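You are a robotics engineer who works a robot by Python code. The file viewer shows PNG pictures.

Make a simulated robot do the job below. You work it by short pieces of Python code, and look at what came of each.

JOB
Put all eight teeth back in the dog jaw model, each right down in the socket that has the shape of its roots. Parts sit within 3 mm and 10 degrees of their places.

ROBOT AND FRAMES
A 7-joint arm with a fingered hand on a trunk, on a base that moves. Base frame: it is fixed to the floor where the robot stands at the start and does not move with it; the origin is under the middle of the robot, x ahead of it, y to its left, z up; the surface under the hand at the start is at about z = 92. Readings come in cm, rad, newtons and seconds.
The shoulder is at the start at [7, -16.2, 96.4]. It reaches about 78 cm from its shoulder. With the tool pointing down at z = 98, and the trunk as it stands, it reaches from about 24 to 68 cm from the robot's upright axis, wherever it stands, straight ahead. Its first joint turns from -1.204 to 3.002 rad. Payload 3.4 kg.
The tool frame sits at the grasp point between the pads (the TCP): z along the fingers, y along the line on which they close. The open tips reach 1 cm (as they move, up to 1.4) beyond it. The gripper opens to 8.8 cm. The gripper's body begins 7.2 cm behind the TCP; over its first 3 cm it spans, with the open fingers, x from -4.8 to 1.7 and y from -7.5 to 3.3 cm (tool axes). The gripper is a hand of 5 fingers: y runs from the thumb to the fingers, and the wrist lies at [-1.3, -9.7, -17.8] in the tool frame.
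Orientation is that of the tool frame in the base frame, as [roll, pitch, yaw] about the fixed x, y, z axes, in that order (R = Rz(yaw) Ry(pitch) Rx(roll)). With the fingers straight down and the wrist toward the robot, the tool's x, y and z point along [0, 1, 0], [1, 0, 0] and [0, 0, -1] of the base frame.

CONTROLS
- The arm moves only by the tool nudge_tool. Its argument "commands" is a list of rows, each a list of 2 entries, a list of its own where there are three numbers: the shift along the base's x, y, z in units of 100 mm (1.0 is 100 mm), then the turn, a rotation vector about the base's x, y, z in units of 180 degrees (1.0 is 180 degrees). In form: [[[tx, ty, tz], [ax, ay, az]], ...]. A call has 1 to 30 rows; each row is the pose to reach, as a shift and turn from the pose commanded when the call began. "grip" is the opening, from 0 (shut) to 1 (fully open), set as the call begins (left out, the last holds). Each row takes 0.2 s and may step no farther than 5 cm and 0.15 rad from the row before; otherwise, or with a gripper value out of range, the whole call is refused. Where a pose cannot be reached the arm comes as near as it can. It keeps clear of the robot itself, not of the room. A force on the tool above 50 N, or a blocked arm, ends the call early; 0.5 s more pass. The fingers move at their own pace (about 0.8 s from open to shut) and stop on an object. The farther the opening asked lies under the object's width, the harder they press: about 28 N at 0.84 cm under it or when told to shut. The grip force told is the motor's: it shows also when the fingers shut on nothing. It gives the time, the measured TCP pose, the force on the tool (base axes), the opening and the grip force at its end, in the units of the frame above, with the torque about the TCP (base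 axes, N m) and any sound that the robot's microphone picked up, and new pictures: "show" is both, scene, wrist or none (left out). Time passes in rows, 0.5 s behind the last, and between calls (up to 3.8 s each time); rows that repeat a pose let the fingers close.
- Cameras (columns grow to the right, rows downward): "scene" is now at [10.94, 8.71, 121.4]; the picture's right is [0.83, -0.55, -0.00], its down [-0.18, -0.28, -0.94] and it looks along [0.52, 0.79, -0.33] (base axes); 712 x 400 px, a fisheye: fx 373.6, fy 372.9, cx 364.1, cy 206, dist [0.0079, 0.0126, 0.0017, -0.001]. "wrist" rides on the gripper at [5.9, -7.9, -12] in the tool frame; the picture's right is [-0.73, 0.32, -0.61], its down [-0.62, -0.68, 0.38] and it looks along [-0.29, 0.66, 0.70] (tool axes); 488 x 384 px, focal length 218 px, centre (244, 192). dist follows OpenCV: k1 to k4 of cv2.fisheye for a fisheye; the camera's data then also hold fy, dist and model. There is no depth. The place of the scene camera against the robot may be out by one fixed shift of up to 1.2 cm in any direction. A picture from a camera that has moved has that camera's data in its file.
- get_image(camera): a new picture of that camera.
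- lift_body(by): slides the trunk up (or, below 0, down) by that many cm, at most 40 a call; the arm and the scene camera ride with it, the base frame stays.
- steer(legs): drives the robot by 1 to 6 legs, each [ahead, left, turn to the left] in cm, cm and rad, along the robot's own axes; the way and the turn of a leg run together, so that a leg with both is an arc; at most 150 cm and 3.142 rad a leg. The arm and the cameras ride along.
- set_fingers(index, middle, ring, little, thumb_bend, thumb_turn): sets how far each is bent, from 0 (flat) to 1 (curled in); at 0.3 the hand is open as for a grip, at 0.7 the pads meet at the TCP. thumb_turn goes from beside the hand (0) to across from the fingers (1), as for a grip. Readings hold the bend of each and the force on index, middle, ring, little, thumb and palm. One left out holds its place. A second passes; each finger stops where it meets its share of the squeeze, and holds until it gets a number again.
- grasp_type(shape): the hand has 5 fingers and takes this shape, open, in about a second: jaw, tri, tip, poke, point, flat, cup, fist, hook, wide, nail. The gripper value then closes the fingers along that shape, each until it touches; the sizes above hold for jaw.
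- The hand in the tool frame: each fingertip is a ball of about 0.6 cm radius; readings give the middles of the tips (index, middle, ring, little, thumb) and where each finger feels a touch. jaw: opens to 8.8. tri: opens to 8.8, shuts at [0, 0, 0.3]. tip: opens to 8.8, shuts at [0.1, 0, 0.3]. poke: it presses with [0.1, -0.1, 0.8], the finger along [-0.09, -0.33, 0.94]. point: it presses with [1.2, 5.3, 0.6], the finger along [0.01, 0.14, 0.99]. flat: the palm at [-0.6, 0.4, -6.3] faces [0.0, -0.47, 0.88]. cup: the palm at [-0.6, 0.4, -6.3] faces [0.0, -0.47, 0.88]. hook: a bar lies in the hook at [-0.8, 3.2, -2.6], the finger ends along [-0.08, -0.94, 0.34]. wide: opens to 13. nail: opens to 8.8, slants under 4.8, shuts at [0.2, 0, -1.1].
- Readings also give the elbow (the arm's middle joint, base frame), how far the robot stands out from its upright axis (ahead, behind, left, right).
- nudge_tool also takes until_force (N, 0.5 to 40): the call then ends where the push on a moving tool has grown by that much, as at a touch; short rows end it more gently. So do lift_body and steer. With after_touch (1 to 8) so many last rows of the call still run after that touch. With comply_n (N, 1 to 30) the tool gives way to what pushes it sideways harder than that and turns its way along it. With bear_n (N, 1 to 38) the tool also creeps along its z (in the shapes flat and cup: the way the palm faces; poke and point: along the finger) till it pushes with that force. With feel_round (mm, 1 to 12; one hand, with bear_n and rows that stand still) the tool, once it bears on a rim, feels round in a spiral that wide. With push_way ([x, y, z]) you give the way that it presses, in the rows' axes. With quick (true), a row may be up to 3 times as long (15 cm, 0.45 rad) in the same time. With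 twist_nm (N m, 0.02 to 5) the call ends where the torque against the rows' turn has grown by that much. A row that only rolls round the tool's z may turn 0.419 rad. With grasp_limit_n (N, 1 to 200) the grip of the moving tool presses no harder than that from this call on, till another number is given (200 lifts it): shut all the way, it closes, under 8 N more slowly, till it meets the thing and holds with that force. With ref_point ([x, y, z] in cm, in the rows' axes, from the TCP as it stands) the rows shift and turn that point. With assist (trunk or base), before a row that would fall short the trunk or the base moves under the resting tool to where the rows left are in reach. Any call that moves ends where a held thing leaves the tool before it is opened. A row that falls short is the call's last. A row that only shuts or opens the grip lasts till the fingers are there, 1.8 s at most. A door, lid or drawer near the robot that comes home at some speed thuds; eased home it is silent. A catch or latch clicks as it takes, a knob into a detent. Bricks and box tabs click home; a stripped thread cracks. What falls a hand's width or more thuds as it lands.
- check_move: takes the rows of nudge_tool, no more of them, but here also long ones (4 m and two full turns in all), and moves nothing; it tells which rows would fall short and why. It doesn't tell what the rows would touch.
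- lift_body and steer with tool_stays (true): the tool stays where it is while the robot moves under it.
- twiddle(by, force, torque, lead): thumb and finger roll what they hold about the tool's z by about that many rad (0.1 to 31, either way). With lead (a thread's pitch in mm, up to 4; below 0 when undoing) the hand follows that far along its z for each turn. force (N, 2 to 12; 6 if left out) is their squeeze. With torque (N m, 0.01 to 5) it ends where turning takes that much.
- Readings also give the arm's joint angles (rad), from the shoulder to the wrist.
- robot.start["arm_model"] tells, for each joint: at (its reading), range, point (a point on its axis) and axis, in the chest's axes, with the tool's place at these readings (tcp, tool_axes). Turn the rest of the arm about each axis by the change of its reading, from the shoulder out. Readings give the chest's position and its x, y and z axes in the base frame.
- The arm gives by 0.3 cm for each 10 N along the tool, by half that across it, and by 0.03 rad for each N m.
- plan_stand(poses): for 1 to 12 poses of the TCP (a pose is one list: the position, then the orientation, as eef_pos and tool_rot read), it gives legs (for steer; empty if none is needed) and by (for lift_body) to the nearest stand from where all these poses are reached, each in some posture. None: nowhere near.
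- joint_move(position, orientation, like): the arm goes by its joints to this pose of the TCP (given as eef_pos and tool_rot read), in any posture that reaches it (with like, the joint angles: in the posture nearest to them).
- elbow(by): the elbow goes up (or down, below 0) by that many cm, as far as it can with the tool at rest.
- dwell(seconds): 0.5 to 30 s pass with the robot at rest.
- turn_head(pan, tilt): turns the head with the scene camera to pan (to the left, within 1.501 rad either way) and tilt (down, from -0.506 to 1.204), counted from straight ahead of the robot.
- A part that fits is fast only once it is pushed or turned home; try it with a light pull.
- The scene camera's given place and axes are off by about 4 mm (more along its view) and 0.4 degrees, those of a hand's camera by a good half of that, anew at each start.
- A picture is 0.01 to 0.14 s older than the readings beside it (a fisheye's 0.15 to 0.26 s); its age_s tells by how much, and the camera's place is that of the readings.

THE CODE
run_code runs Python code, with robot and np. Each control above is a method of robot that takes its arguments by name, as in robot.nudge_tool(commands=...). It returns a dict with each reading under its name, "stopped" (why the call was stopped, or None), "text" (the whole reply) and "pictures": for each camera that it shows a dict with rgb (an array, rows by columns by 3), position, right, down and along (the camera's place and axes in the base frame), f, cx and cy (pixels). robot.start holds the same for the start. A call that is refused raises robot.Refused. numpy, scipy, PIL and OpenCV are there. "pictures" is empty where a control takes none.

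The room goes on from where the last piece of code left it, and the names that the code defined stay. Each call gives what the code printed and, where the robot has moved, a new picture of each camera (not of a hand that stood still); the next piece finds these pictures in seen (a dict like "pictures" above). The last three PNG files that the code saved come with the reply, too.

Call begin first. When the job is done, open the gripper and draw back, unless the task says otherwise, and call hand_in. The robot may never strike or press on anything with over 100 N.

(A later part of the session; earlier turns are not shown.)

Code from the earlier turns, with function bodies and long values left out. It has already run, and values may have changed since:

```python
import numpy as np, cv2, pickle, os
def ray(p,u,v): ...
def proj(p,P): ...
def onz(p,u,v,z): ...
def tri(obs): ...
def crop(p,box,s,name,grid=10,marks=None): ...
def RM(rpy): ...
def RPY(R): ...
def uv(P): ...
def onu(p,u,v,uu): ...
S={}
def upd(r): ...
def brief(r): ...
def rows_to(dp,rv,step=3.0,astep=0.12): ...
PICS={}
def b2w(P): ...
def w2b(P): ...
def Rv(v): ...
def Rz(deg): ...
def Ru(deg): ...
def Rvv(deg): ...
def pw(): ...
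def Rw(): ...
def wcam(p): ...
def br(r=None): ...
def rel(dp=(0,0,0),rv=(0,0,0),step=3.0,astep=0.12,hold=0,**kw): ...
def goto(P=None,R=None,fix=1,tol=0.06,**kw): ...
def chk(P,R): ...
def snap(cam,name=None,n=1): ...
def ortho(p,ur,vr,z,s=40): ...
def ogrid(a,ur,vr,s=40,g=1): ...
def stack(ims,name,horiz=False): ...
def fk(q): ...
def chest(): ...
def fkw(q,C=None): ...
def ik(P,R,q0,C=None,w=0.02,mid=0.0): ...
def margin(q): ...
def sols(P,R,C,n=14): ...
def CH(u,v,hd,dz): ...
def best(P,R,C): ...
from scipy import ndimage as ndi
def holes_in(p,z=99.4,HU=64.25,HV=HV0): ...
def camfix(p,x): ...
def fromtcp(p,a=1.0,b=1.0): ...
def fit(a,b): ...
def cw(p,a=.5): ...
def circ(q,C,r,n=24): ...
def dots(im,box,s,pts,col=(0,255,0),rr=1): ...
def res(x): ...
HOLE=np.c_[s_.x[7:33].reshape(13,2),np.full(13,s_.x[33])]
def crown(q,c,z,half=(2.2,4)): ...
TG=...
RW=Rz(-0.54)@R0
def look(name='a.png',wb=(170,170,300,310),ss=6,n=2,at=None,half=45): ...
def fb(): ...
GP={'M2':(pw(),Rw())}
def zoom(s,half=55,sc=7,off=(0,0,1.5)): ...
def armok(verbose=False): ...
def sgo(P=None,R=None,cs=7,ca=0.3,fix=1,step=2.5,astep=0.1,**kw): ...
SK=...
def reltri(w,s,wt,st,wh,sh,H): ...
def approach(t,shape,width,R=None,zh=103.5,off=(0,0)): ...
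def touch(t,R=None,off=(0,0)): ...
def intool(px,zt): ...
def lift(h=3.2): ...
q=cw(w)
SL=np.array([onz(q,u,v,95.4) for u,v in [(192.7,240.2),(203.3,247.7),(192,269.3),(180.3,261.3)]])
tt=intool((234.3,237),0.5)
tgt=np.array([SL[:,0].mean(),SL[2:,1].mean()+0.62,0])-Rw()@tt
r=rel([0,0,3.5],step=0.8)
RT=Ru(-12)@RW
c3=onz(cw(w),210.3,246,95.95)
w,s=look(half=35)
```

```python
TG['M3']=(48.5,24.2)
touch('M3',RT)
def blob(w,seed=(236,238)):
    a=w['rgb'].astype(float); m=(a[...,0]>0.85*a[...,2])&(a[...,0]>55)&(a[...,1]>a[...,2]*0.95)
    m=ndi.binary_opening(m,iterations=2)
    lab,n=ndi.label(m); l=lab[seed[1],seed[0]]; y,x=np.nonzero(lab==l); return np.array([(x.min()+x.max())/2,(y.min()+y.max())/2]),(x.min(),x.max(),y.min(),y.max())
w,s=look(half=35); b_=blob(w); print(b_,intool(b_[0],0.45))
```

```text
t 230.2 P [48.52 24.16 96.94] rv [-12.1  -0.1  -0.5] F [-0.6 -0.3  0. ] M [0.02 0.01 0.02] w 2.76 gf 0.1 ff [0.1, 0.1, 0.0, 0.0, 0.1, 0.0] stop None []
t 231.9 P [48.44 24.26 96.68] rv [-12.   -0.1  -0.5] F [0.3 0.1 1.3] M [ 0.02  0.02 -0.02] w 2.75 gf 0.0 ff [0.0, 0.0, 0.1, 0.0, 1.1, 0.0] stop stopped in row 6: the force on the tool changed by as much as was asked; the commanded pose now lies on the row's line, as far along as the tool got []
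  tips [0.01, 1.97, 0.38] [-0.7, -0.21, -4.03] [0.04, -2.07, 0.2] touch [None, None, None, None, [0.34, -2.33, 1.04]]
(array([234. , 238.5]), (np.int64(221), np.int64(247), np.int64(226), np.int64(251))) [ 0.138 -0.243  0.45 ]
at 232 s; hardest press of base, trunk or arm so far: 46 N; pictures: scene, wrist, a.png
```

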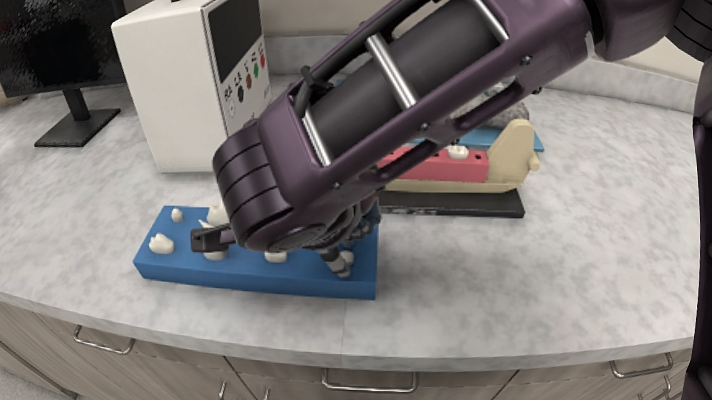

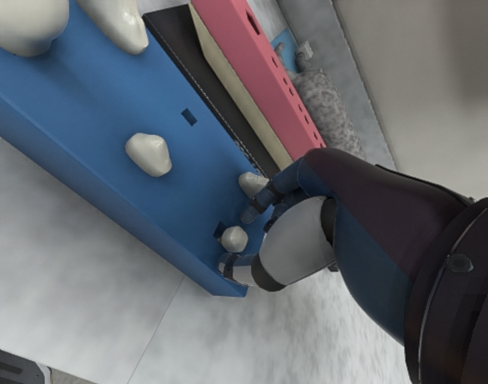

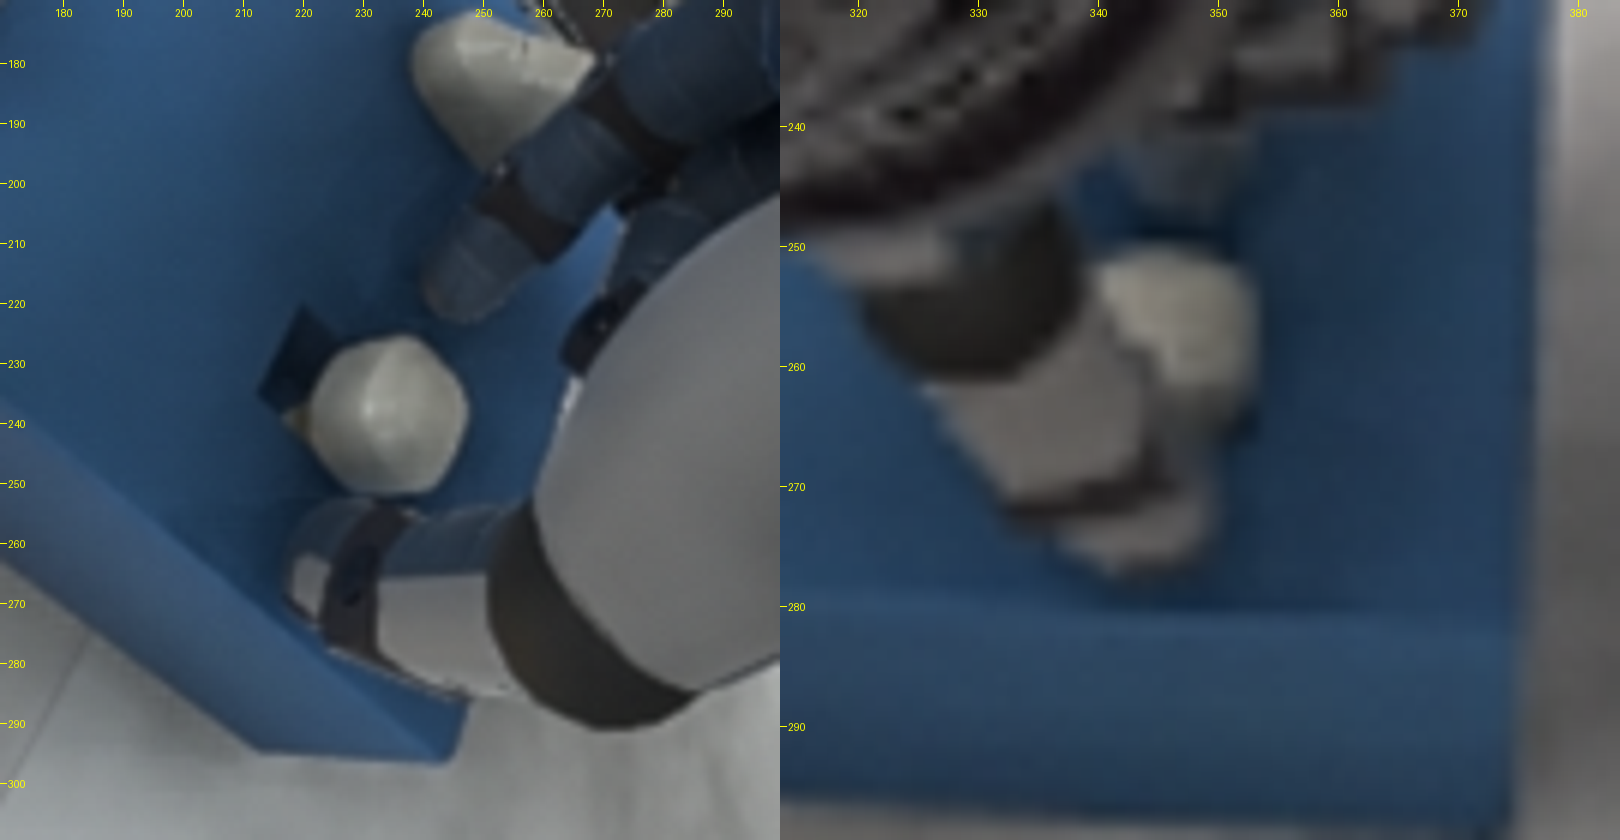

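```python
r=rel([-0.08,0.03,0.15],grip=2.1/8.75,hold=3); br()
r=rel([0,0,-0.6],step=0.06,until_force=3); br(); fb()
r=rel(grip=0.0,grasp_limit_n=6,hold=6); br(); fb()
PICS['gM3']=snap('wrist',None,2); GP['M3']=(pw(),Rw())
lift()
w,s=look(half=35)
crop(PICS['gM3'],(170,170,300,310),6,'b.png')
```

```text
t 233.0 P [48.31 24.39 96.74] rv [-12.1  -0.1  -0.5] F [-0.7 -0.7 -0.5] M [ 0.01 -0.01  0.  ] w 2.03 gf 0.0 ff [0.1, 0.1, 0.0, 0.1, 0.0, 0.0] stop None []
t 234.5 P [48.46 24.24 96.69] rv [-12.1  -0.1  -0.5] F [0.6 0.3 1.2] M [ 0.02 -0.01 -0.02] w 2.08 gf 0.0 ff [0.6, 0.1, 0.0, 0.0, 0.6, 0.0] stop stopped in row 5: the force on the tool changed by as much as was asked; the commanded pose now lies on the row's line, as far along as the tool got []
  tips [-0.01, 1.64, 0.29] [-0.7, -0.21, -4.03] [-0.04, -1.67, 0.33] touch [[0.33, 1.77, 0.94], None, None, None, [0.32, -1.99, 0.96]]
t 236.1 P [48.31 24.3  96.61] rv [-12.1  -0.3  -0.5] F [ 0.2 -0.2  2.5] M [ 0.02 -0.01 -0.02] w 1.04 gf 2.6 ff [4.4, 0.0, 0.0, 0.1, 3.1, 0.0] stop None []
  tips [0.17, 1.04, 0.41] [-0.66, -0.34, -4.5] [0.01, -1.34, 0.24] touch [[0.11, 1.0, 0.56], None, None, None, [-0.03, -0.7, 0.34]]
t 237.9 P [48.38 24.23 97.91] rv [-12.   -0.1  -0.5] F [1.1 0.5 0.1] M [-0.01  0.03  0.  ] w 1.04 gf 3.1 ff [3.2, 0.1, 0.0, 0.0, 2.9, 0.0] stop None []
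  tips [0.17, 1.04, 0.41] [-0.66, -0.34, -4.5] [0.01, -1.34, 0.24] touch [[0.09, 0.66, 0.4], None, None, None, [-0.08, -0.81, 0.34]]
t 239.1 P [48.34 24.2  99.83] rv [-12.1  -0.1  -0.5] F [-0.1 -0.5 -0.5] M [-0.02  0.04  0.02] w 0.98 gf 2.8 ff [2.8, 0.0, 0.0, 0.0, 2.6, 0.0] stop None []
  tips [0.03, 1.19, 0.33] [-0.66, -0.34, -4.5] [0.13, -1.3, 0.28] touch [[0.11, 0.84, 0.38], None, None, None, [0.14, -0.8, 0.25]]
at 239 s; hardest press of base, trunk or arm so far: 46 N; pictures: scene, wrist, a.png, b.png
```

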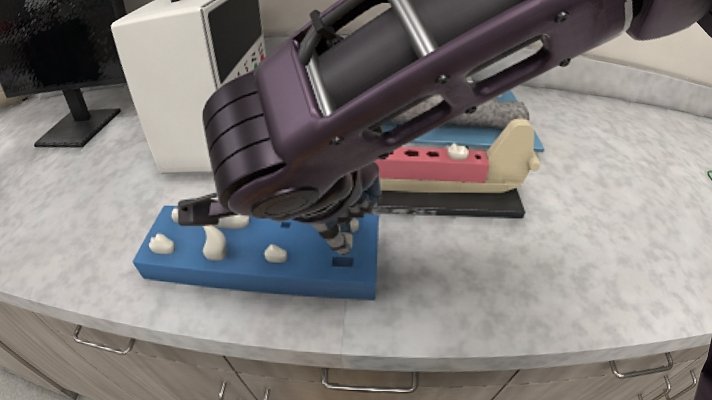

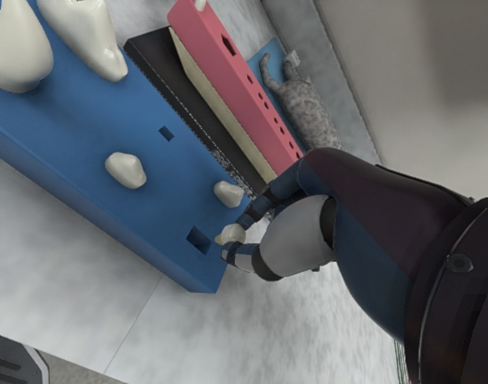

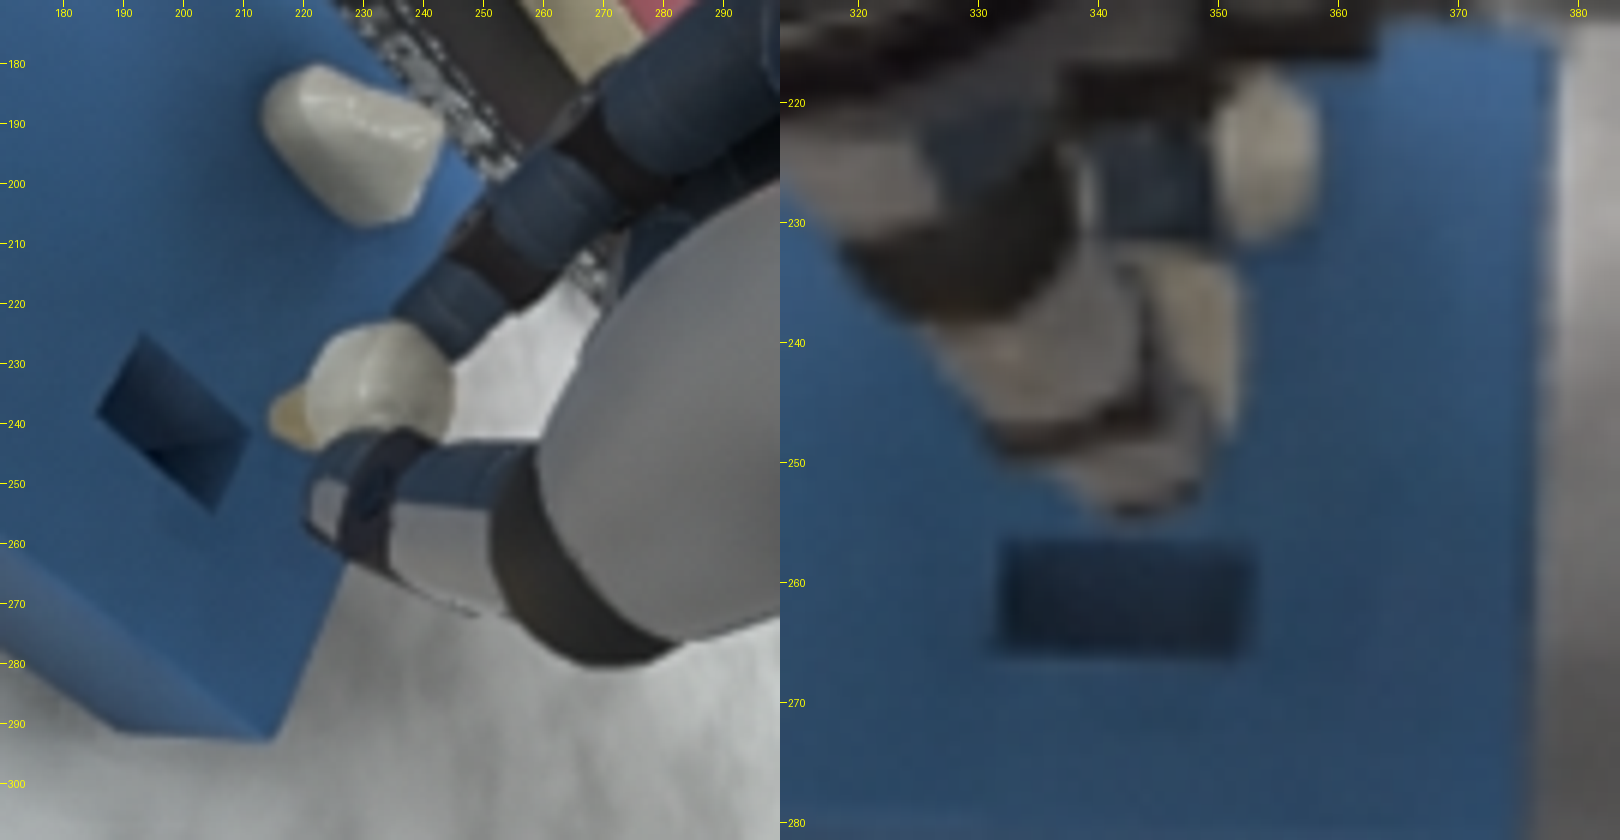

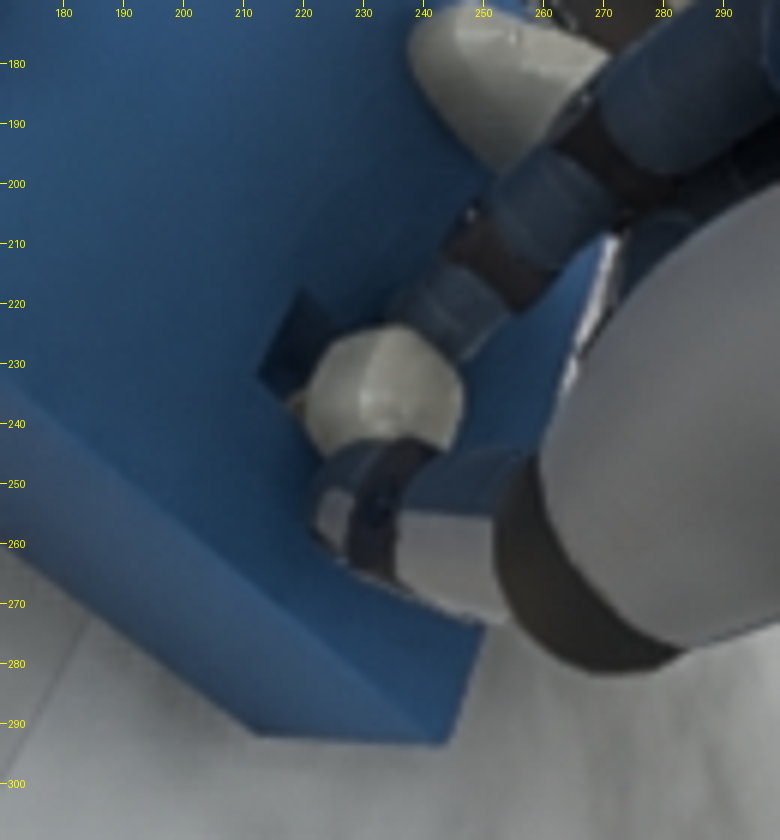

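```python
goto([48.4,23.5,104.5],RT,fix=0,step=1.5); fb()
goto([64.2,9.5,105],RT,fix=0,step=2); br(); fb()
goto([64.22,7.35,102.9],RT,step=0.6,until_force=3); br(); fb(); armok(True)
w,s=look(half=35)
```

```text
tips [0.03, 1.19, 0.33] [-0.66, -0.34, -4.5] [0.04, -1.29, 0.31] touch [[0.04, 0.79, 0.38], None, None, None, [-0.03, -0.76, 0.37]]
t 243.7 P [ 64.35   9.6  104.93] rv [-12.   -0.1  -0.5] F [ 0.  -0.4 -0.9] M [ 0.03 -0.02  0.03] w 0.94 gf 2.8 ff [2.8, 0.0, 0.0, 0.1, 2.8, 0.0] stop None []
  tips [0.03, 1.19, 0.33] [-0.66, -0.34, -4.5] [0.04, -1.29, 0.31] touch [[0.11, 0.85, 0.45], None, None, None, [-0.04, -0.81, 0.34]]
t 246.1 P [ 64.28   7.38 102.79] rv [-12.   -0.1  -0.5] F [-0.7 -0.4 -0.3] M [0.02 0.02 0.  ] w 0.94 gf 2.7 ff [2.9, 0.0, 0.1, 0.0, 2.9, 0.0] stop None []
  tips [0.03, 1.19, 0.33] [-0.66, -0.34, -4.5] [0.04, -1.29, 0.31] touch [[0.09, 0.82, 0.4], None, None, None, [-0.03, -0.85, 0.24]]
  q [ 2.335  0.531 -2.215  1.745  1.491 -1.133  1.1  ] m 0.28 elbow [ 37.  -9. 126.] wrist [ 55.  10. 121.] chest z 107.69 ok True
at 246 s; hardest press of base, trunk or arm so far: 46 N; pictures: scene, wrist, a.png
```

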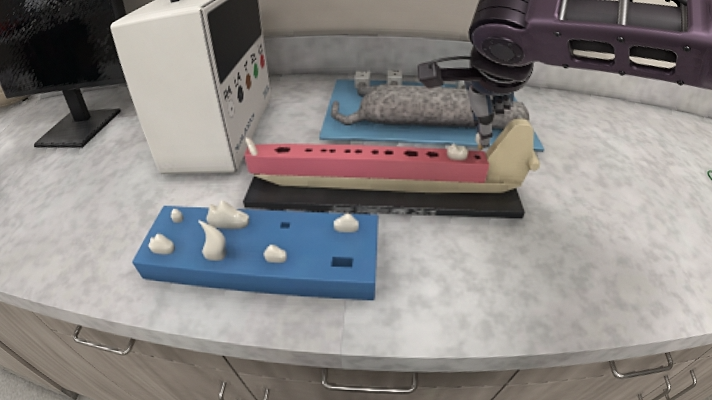

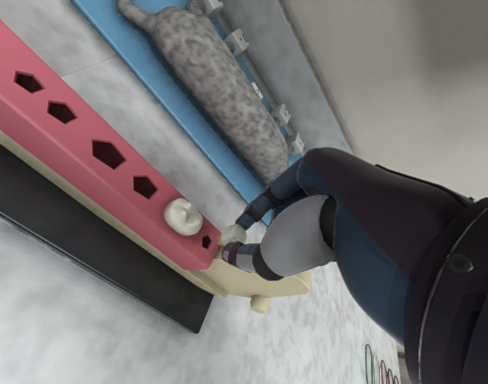

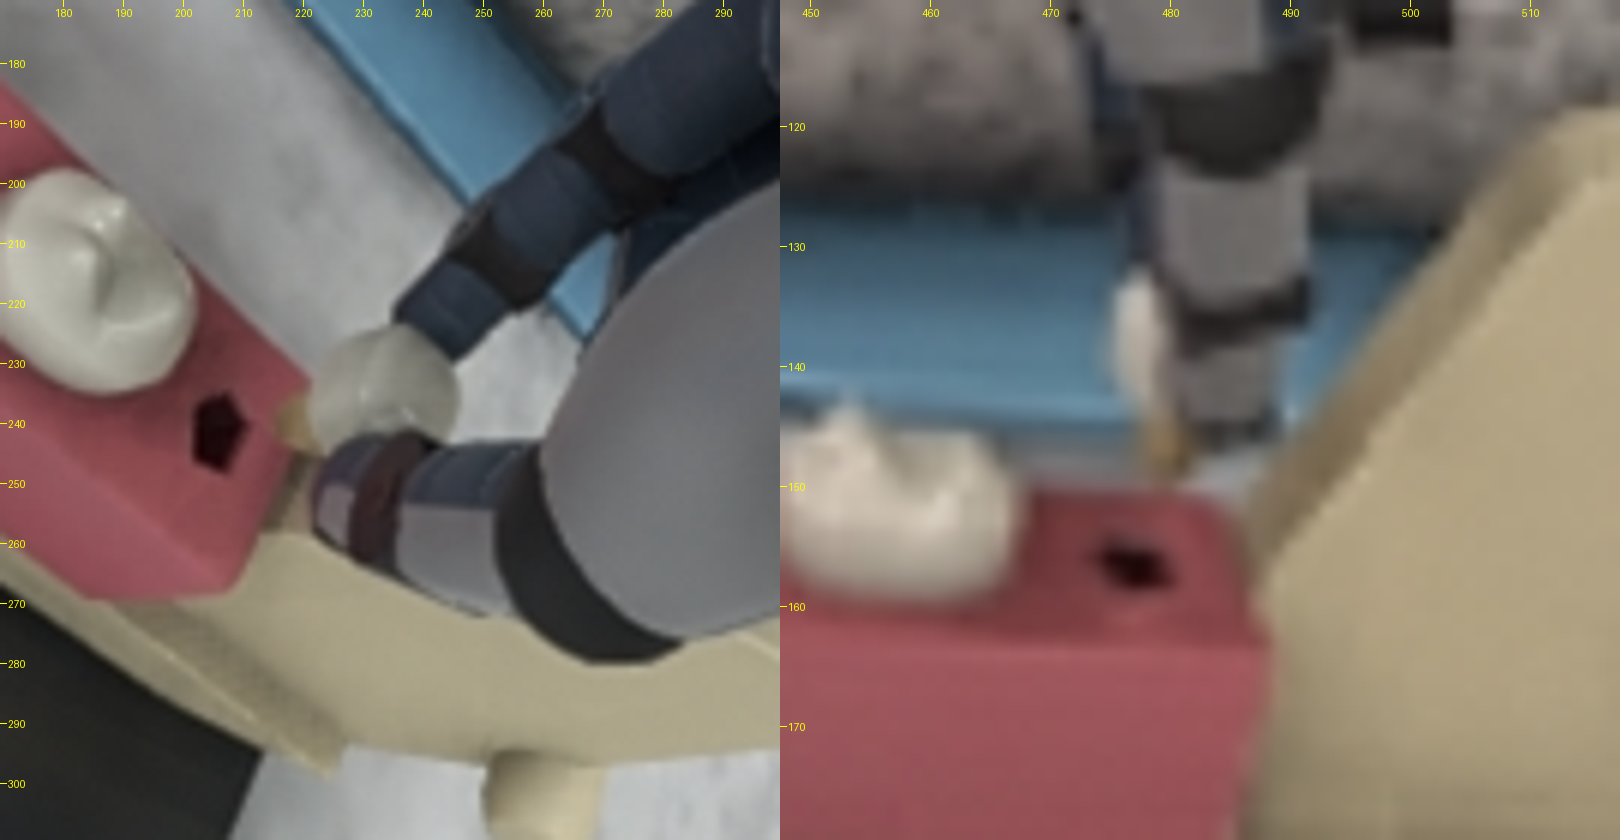

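```python
X=reltri(w,s,(217.3,240.3),(479.6,148.7),(205.5,241.5),(477,156.5),HOLE[12])
print('in tool',Rw().T@(X-pw()), X-pw())
cc=onz(cw(w),233.3,236.3,pw()[2]-0.55); print('crown',cc-HOLE[12])
```

```text
hole px resid [0.6 0.1] [3.  4.8] tip-hole [ 0.   -0.1   1.32] [array([0.2, 0.1]), array([-0.1,  0. ])]
in tool [ 0.38  -0.044  2.315] [-0.037 -0.111 -2.343]
crown [-0.026  0.094  3.111]
at 246 s; hardest press of base, trunk or arm so far: 46 N; pictures: none, as the robot has not moved
```

```python
r=rel([0,0.03,-1.5],step=0.2,until_force=3); br()
if not r['stopped']: r=rel([0,0,-1.2],step=0.08,until_force=4); br(); fb()
w,s=look(half=35)
```

```text
t 248.2 P [ 64.39   7.38 101.38] rv [-12.   -0.1  -0.5] F [ 0.7  0.3 -1. ] M [ 0.    0.   -0.01] w 0.94 gf 3.6 ff [2.9, 0.0, 0.0, 0.0, 3.0, 0.1] stop None []
t 251.5 P [ 64.41   7.39 100.33] rv [-12.   -0.1  -0.5] F [-2.2  0.8  2.9] M [0.   0.02 0.01] w 0.93 gf 3.1 ff [3.0, 0.0, 0.1, 0.1, 4.3, 0.1] stop None []
  tips [0.03, 1.19, 0.33] [-0.66, -0.34, -4.5] [0.04, -1.29, 0.31] touch [[0.09, 0.78, 0.5], None, None, None, [-0.03, -0.92, 0.35]]
at 251 s; hardest press of base, trunk or arm so far: 46 N; pictures: scene, wrist, a.png
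```

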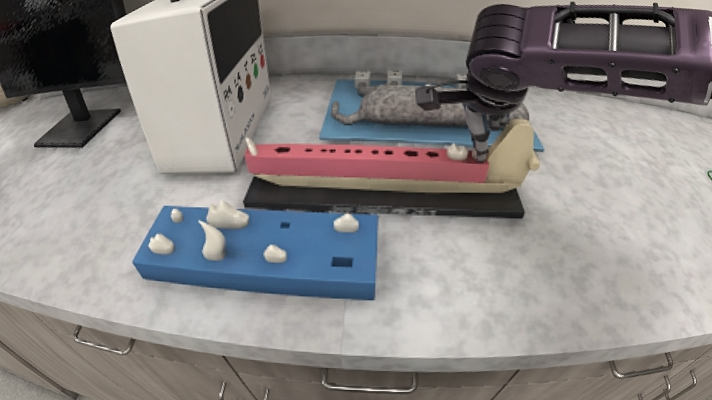

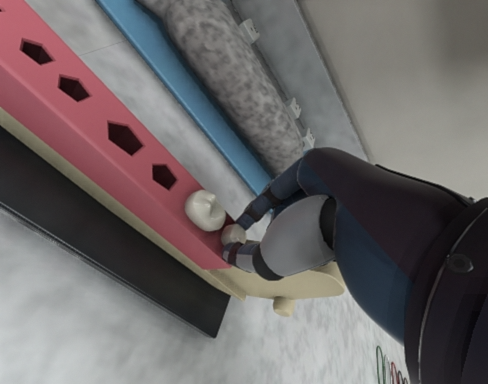

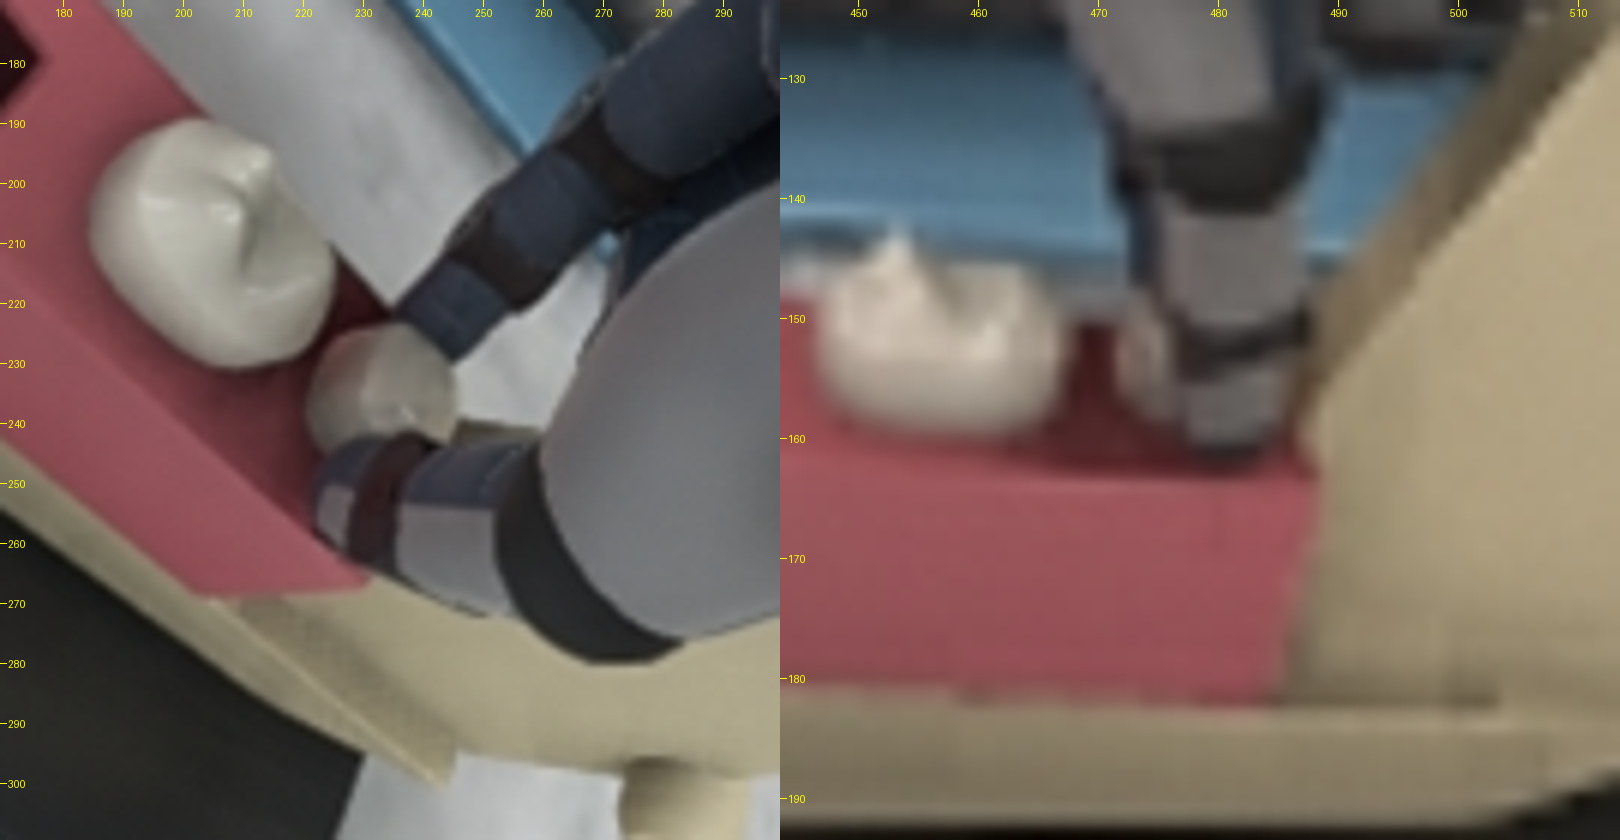

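```python
r=rel([-0.08,0,0.05],grip=2.8/8.75,hold=4); br()
r=rel([0,0.8,3.5],step=0.8); br()
w,s=look(half=35,at=SK['M3'],wb=(150,190,280,310))
```

```text
t 253.2 P [ 64.29   7.37 100.45] rv [-12.   -0.1  -0.5] F [-0.3 -0.3  0.4] M [-0.   -0.02 -0.01] w 2.62 gf 0.1 ff [0.1, 0.0, 0.0, 0.0, 0.1, 0.1] stop None []
t 254.7 P [ 64.32   8.21 104.01] rv [-12.1  -0.1  -0.5] F [ 0.9  0.3 -0.3] M [0.   0.   0.02] w 2.62 gf 0.0 ff [0.0, 0.0, 0.0, 0.0, 0.1, 0.0] stop None []
at 255 s; hardest press of base, trunk or arm so far: 46 N; pictures: scene, wrist, a.png
```

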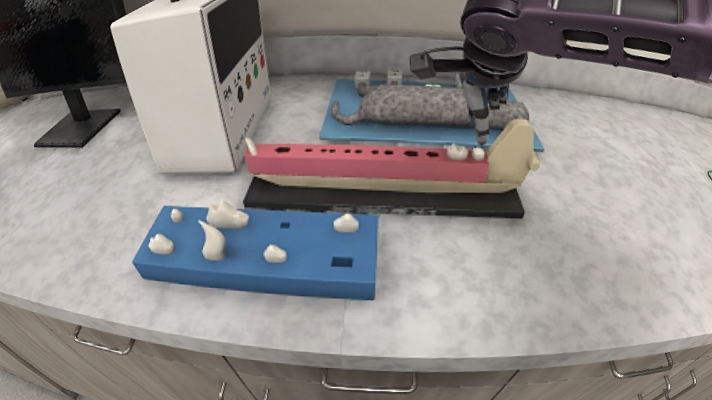

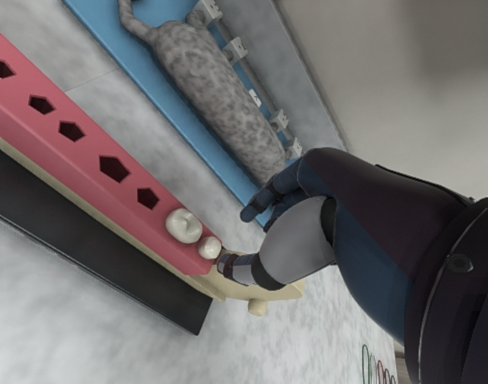

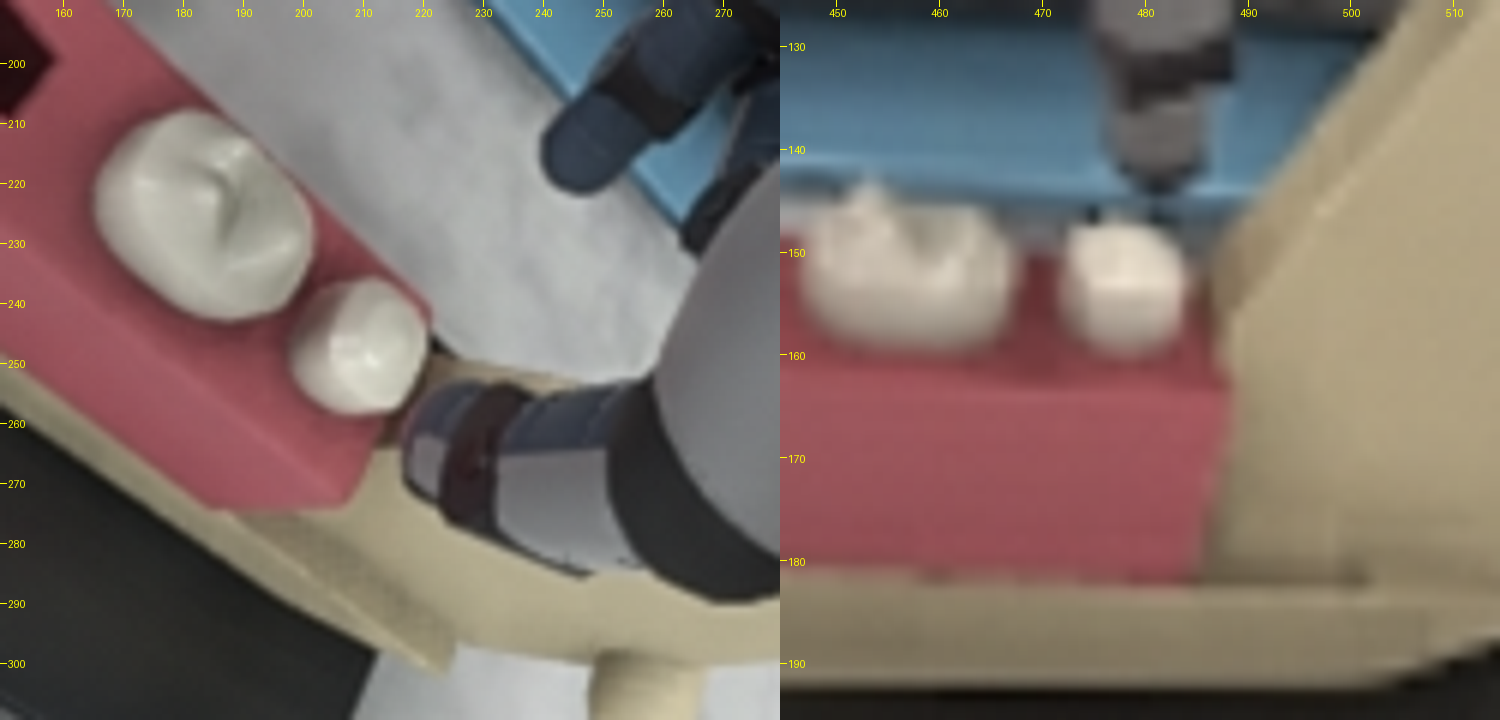

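```python
sgo([60,14,107],RW,fix=0)
approach('P2','tri',2.6); armok(True)
touch('P2')
w,s=look(half=35); b_=blob(w); print(b_,intool(b_[0],0.45))
```

```text
t 267.9 P [48.36 32.02 97.93] rv [-0.2 -0.1 -0.6] F [0.7 0.6 0.1] M [0.   0.   0.01] w 2.41 gf 0.2 ff [0.0, 0.0, 0.0, 0.0, 0.1, 0.0] stop None []
  q [ 2.389 -0.033 -1.976  2.007  1.56  -1.133  2.011] m 0.28 elbow [ 37.   9. 129.] wrist [ 39.  31. 116.] chest z 107.48 ok True
t 269.6 P [48.31 32.2  97.01] rv [ 0.5 -0.1 -0.7] F [-0.8 -0.2 -0.2] M [ 0.01  0.01 -0.01] w 2.41 gf 0.1 ff [0.0, 0.0, 0.1, 0.0, 0.0, 0.1] stop None []
t 271.5 P [48.27 32.12 96.63] rv [ 0.4 -0.1 -0.7] F [-0.8  0.7  1.2] M [ 0.03  0.03 -0.05] w 2.47 gf 0.0 ff [0.1, 0.1, 0.0, 0.0, 0.5, 0.1] stop stopped in row 7: the force on the tool changed by as much as was asked; the commanded pose now lies on the row's line, as far along as the tool got []
  tips [0.76, 1.97, 0.42] [-0.73, 1.93, 0.27] [0.0, -1.92, 0.3] touch [None, None, None, None, [0.28, -2.37, 1.1]]
(array([236. , 234.5]), (np.int64(220), np.int64(252), np.int64(221), np.int64(248))) [0.115 0.119 0.45 ]
at 272 s; hardest press of base, trunk or arm so far: 46 N; pictures: scene, wrist, a.png
```

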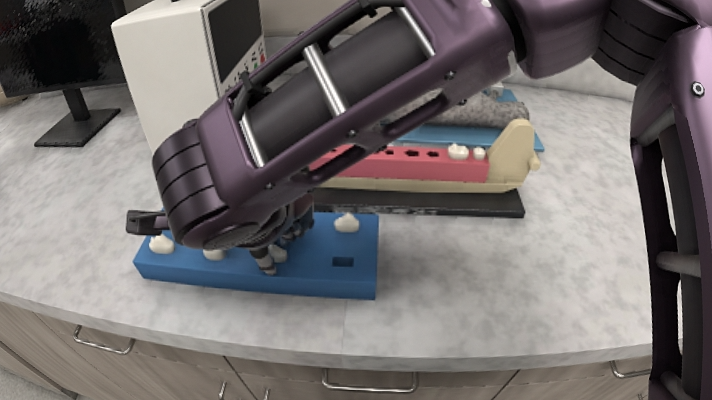

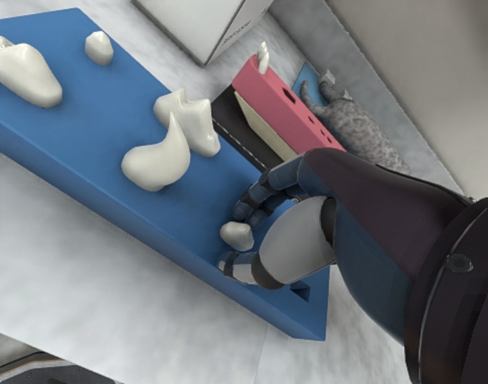

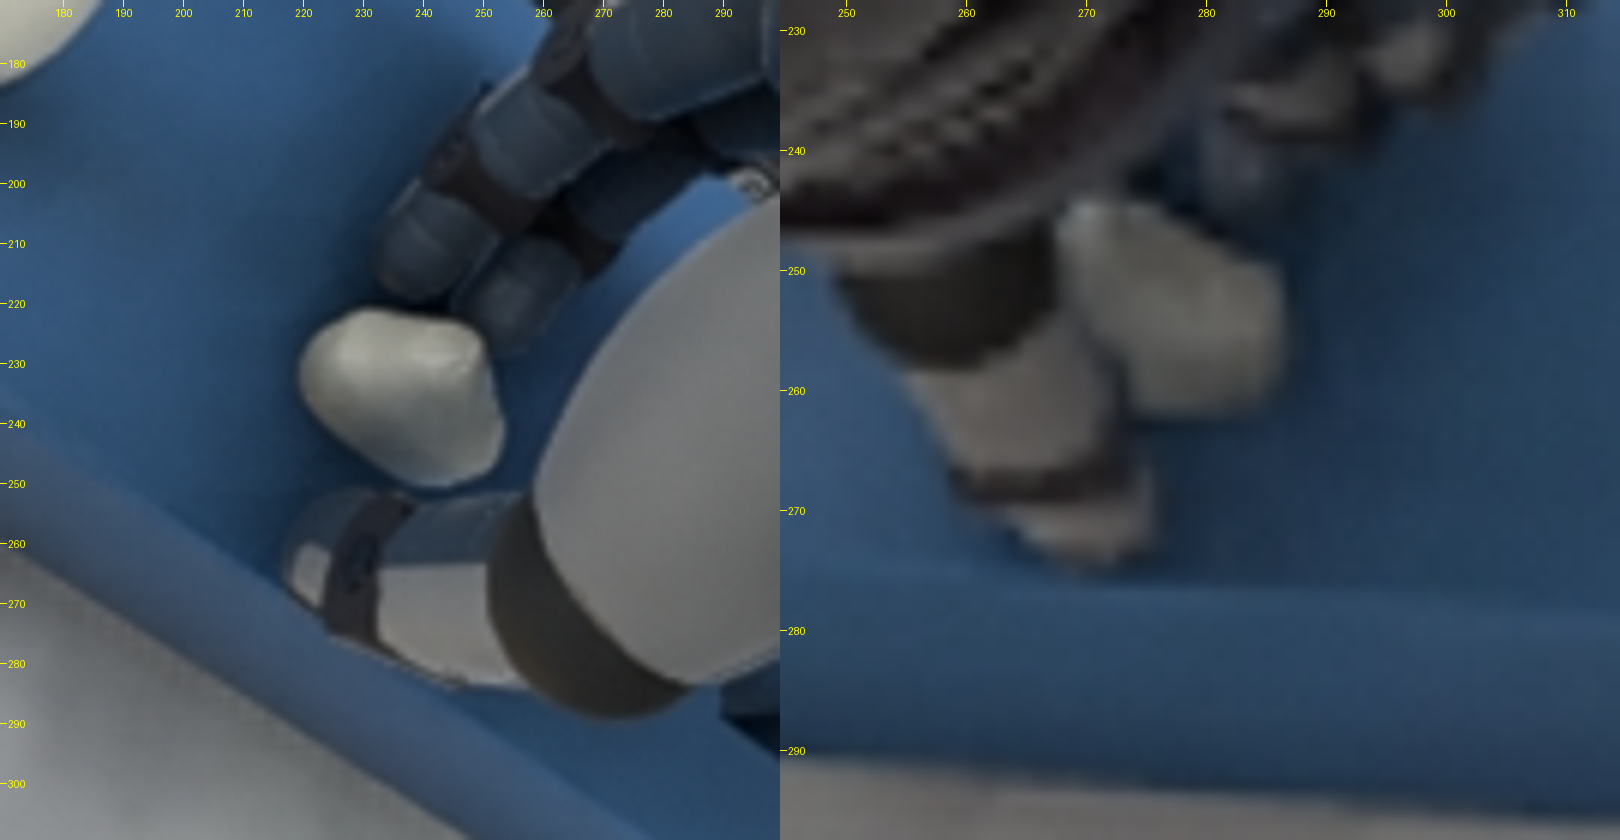

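```python
r=rel([0,0,-0.05],grip=0.0,grasp_limit_n=7,hold=6); br(); fb()
PICS['gP2']=snap('wrist',None,2); GP['P2']=(pw(),Rw())
lift(3.8)
w,s=look(half=35); PICS['hP2']=w
crop(PICS['gP2'],(170,170,300,310),6,'b.png')
```

```text
t 273.4 P [48.37 32.02 96.56] rv [ 0.5 -0.2 -0.6] F [2.7 1.1 1.8] M [ 0.07 -0.08  0.03] w 0.35 gf 7.2 ff [7.5, 4.1, 0.1, 0.1, 7.8, 0.0] stop None []
  tips [0.74, 0.78, 0.44] [-0.92, 0.88, 0.37] [-0.03, -1.12, 0.34] touch [[0.56, 0.71, 0.58], [-0.75, 0.49, 0.37], None, None, [-0.06, -0.65, 0.25]]
t 275.0 P [48.38 32.15 97.85] rv [ 0.5 -0.1 -0.7] F [0.1 0.1 0. ] M [-0.01 -0.04  0.01] w 0.35 gf 6.4 ff [4.9, 3.5, 0.0, 0.0, 8.2, 0.1] stop None []
  tips [0.74, 0.78, 0.44] [-0.79, 0.84, 0.23] [-0.03, -1.12, 0.34] touch [[0.57, 0.37, 0.41], [-0.75, 0.5, 0.41], None, None, [-0.05, -0.71, 0.34]]
t 276.7 P [ 48.3   32.27 100.25] rv [ 0.4 -0.1 -0.7] F [-0.8  0.6  0.3] M [-0.01  0.02  0.01] w 0.35 gf 7.3 ff [4.9, 3.5, 0.0, 0.1, 8.5, 0.0] stop None []
  tips [0.74, 0.78, 0.44] [-0.79, 0.84, 0.23] [-0.1, -1.11, 0.35] touch [[0.66, 0.38, 0.37], [-0.81, 0.58, 0.39], None, None, [-0.02, -0.72, 0.36]]
at 277 s; hardest press of base, trunk or arm so far: 46 N; pictures: scene, wrist, a.png, b.png
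```

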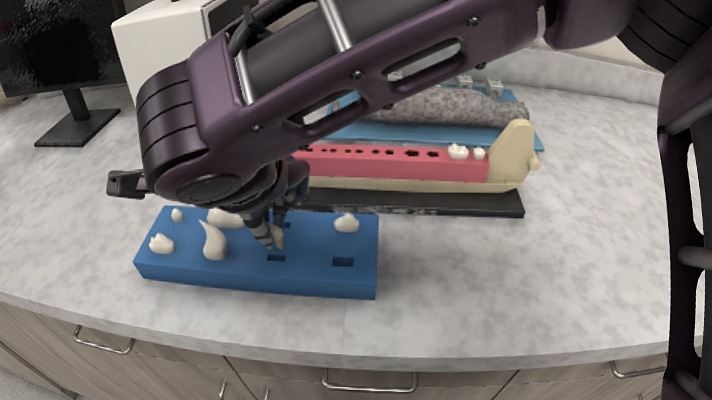

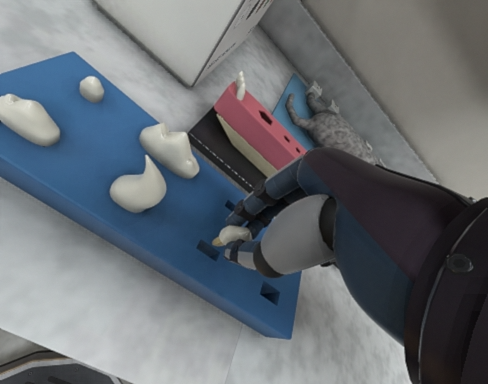

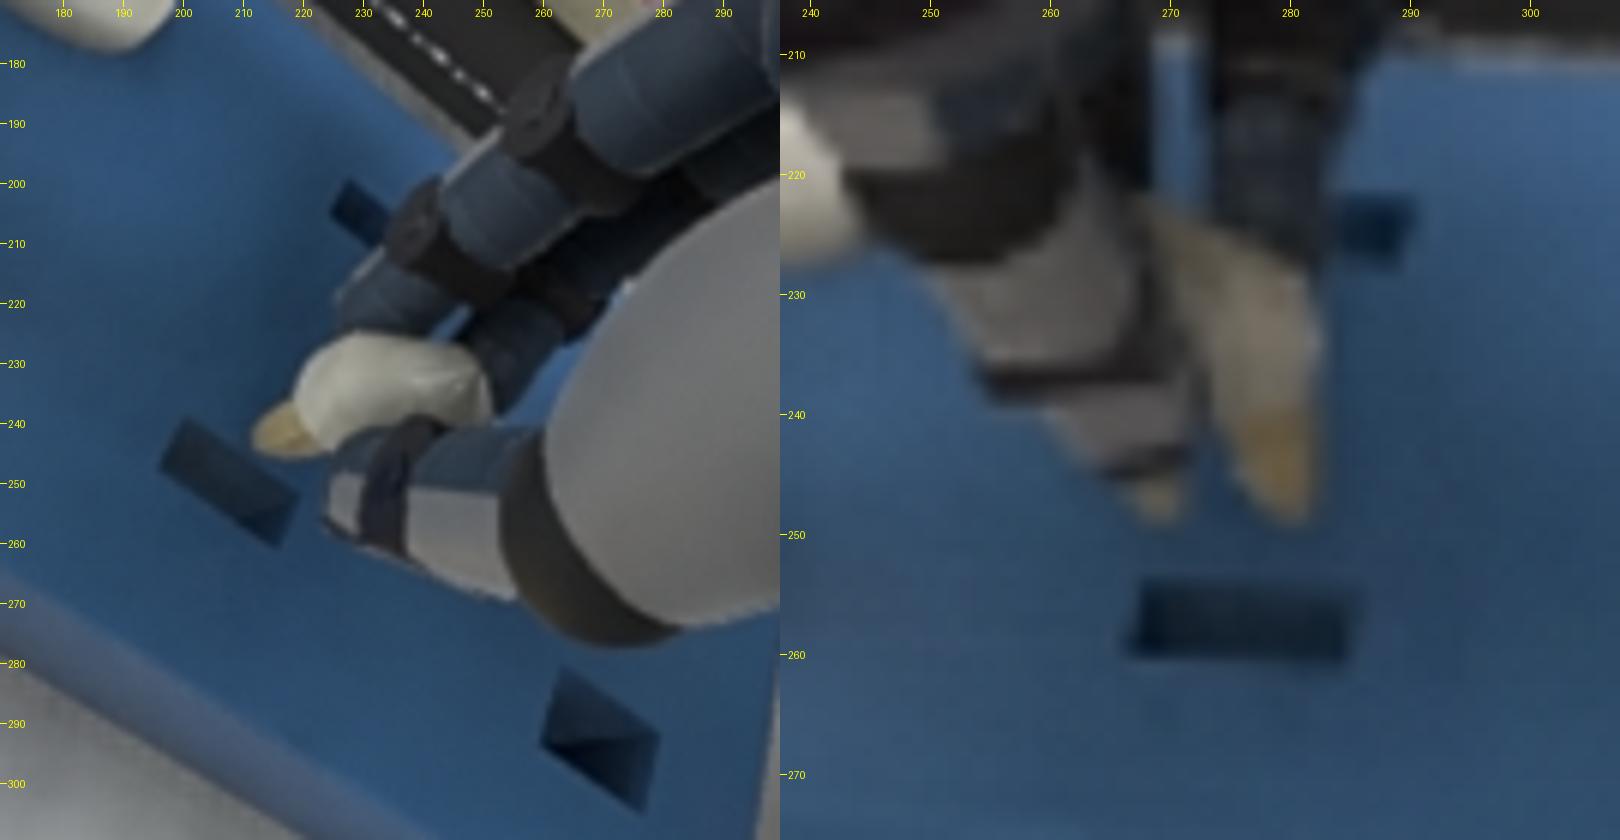

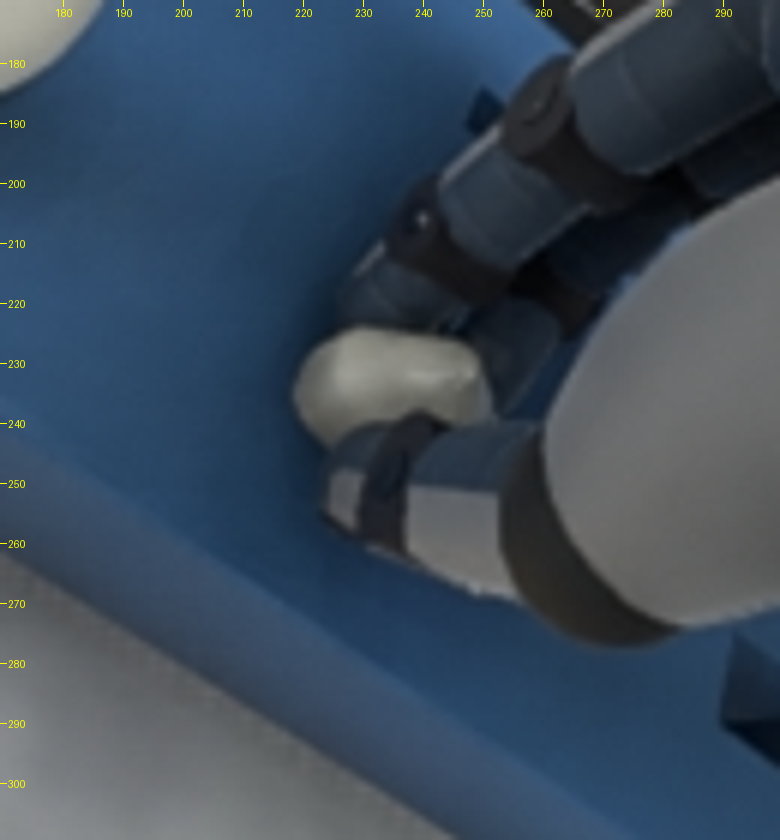

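```python
def inspect(t,n=3):
    goto(pw()+[0,-0.5,max(0,105.5-pw()[2])],None,fix=0)
    cz=S['r']['chest position'][2]-109.2
    sgo([48,23,116+cz],Ru(20)@RW,fix=0)
    robot.turn_head(pan=0.1,tilt=0.15)
    sgo([41,24,129+cz],Rz(10)@Ru(70)@RW,fix=0); s1=snap('scene','i'+t+'a',n)
    sgo([39,23,130+cz],Rz(50)@Ru(85)@RW,fix=0); br(); armok(True); fb(); s2=snap('scene','i'+t+'b',n)
    stack([zoom(s1,50,8),zoom(s2,50,8)],'a.png',True)
def back(P):
    cz=S['r']['chest position'][2]-109.2
    sgo([42,24,127+cz],Rz(10)@Ru(65)@RW,fix=0)
    robot.turn_head(pan=0.05,tilt=0.6)
    sgo([49,22,115+cz],Ru(20)@RW,fix=0)
    sgo(P,RW,fix=0); br(); armok(True); fb()
inspect('P2')
```

```text
t 288.7 P [ 39.02  23.08 128.2 ] rv [78.9 37.6 39.9] F [ 0.4  0.1 -0.8] M [ 0.01 -0.03  0.  ] w 0.25 gf 6.9 ff [4.8, 3.5, 0.0, 0.0, 7.9, 0.0] stop None []
  q [ 1.649  0.735 -0.859  1.944  2.56  -0.85   1.077] m 0.30 elbow [ 40. -14. 112.] wrist [ 46.   4. 129.] chest z 107.68 ok True
  tips [0.72, 0.81, 0.38] [-0.75, 0.83, 0.27] [0.01, -1.03, 0.31] touch [[0.69, 0.39, 0.37], [-0.69, 0.53, 0.43], None, None, [-0.04, -0.78, 0.46]]
at 289 s; hardest press of base, trunk or arm so far: 46 N; pictures: scene, wrist, a.png
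```

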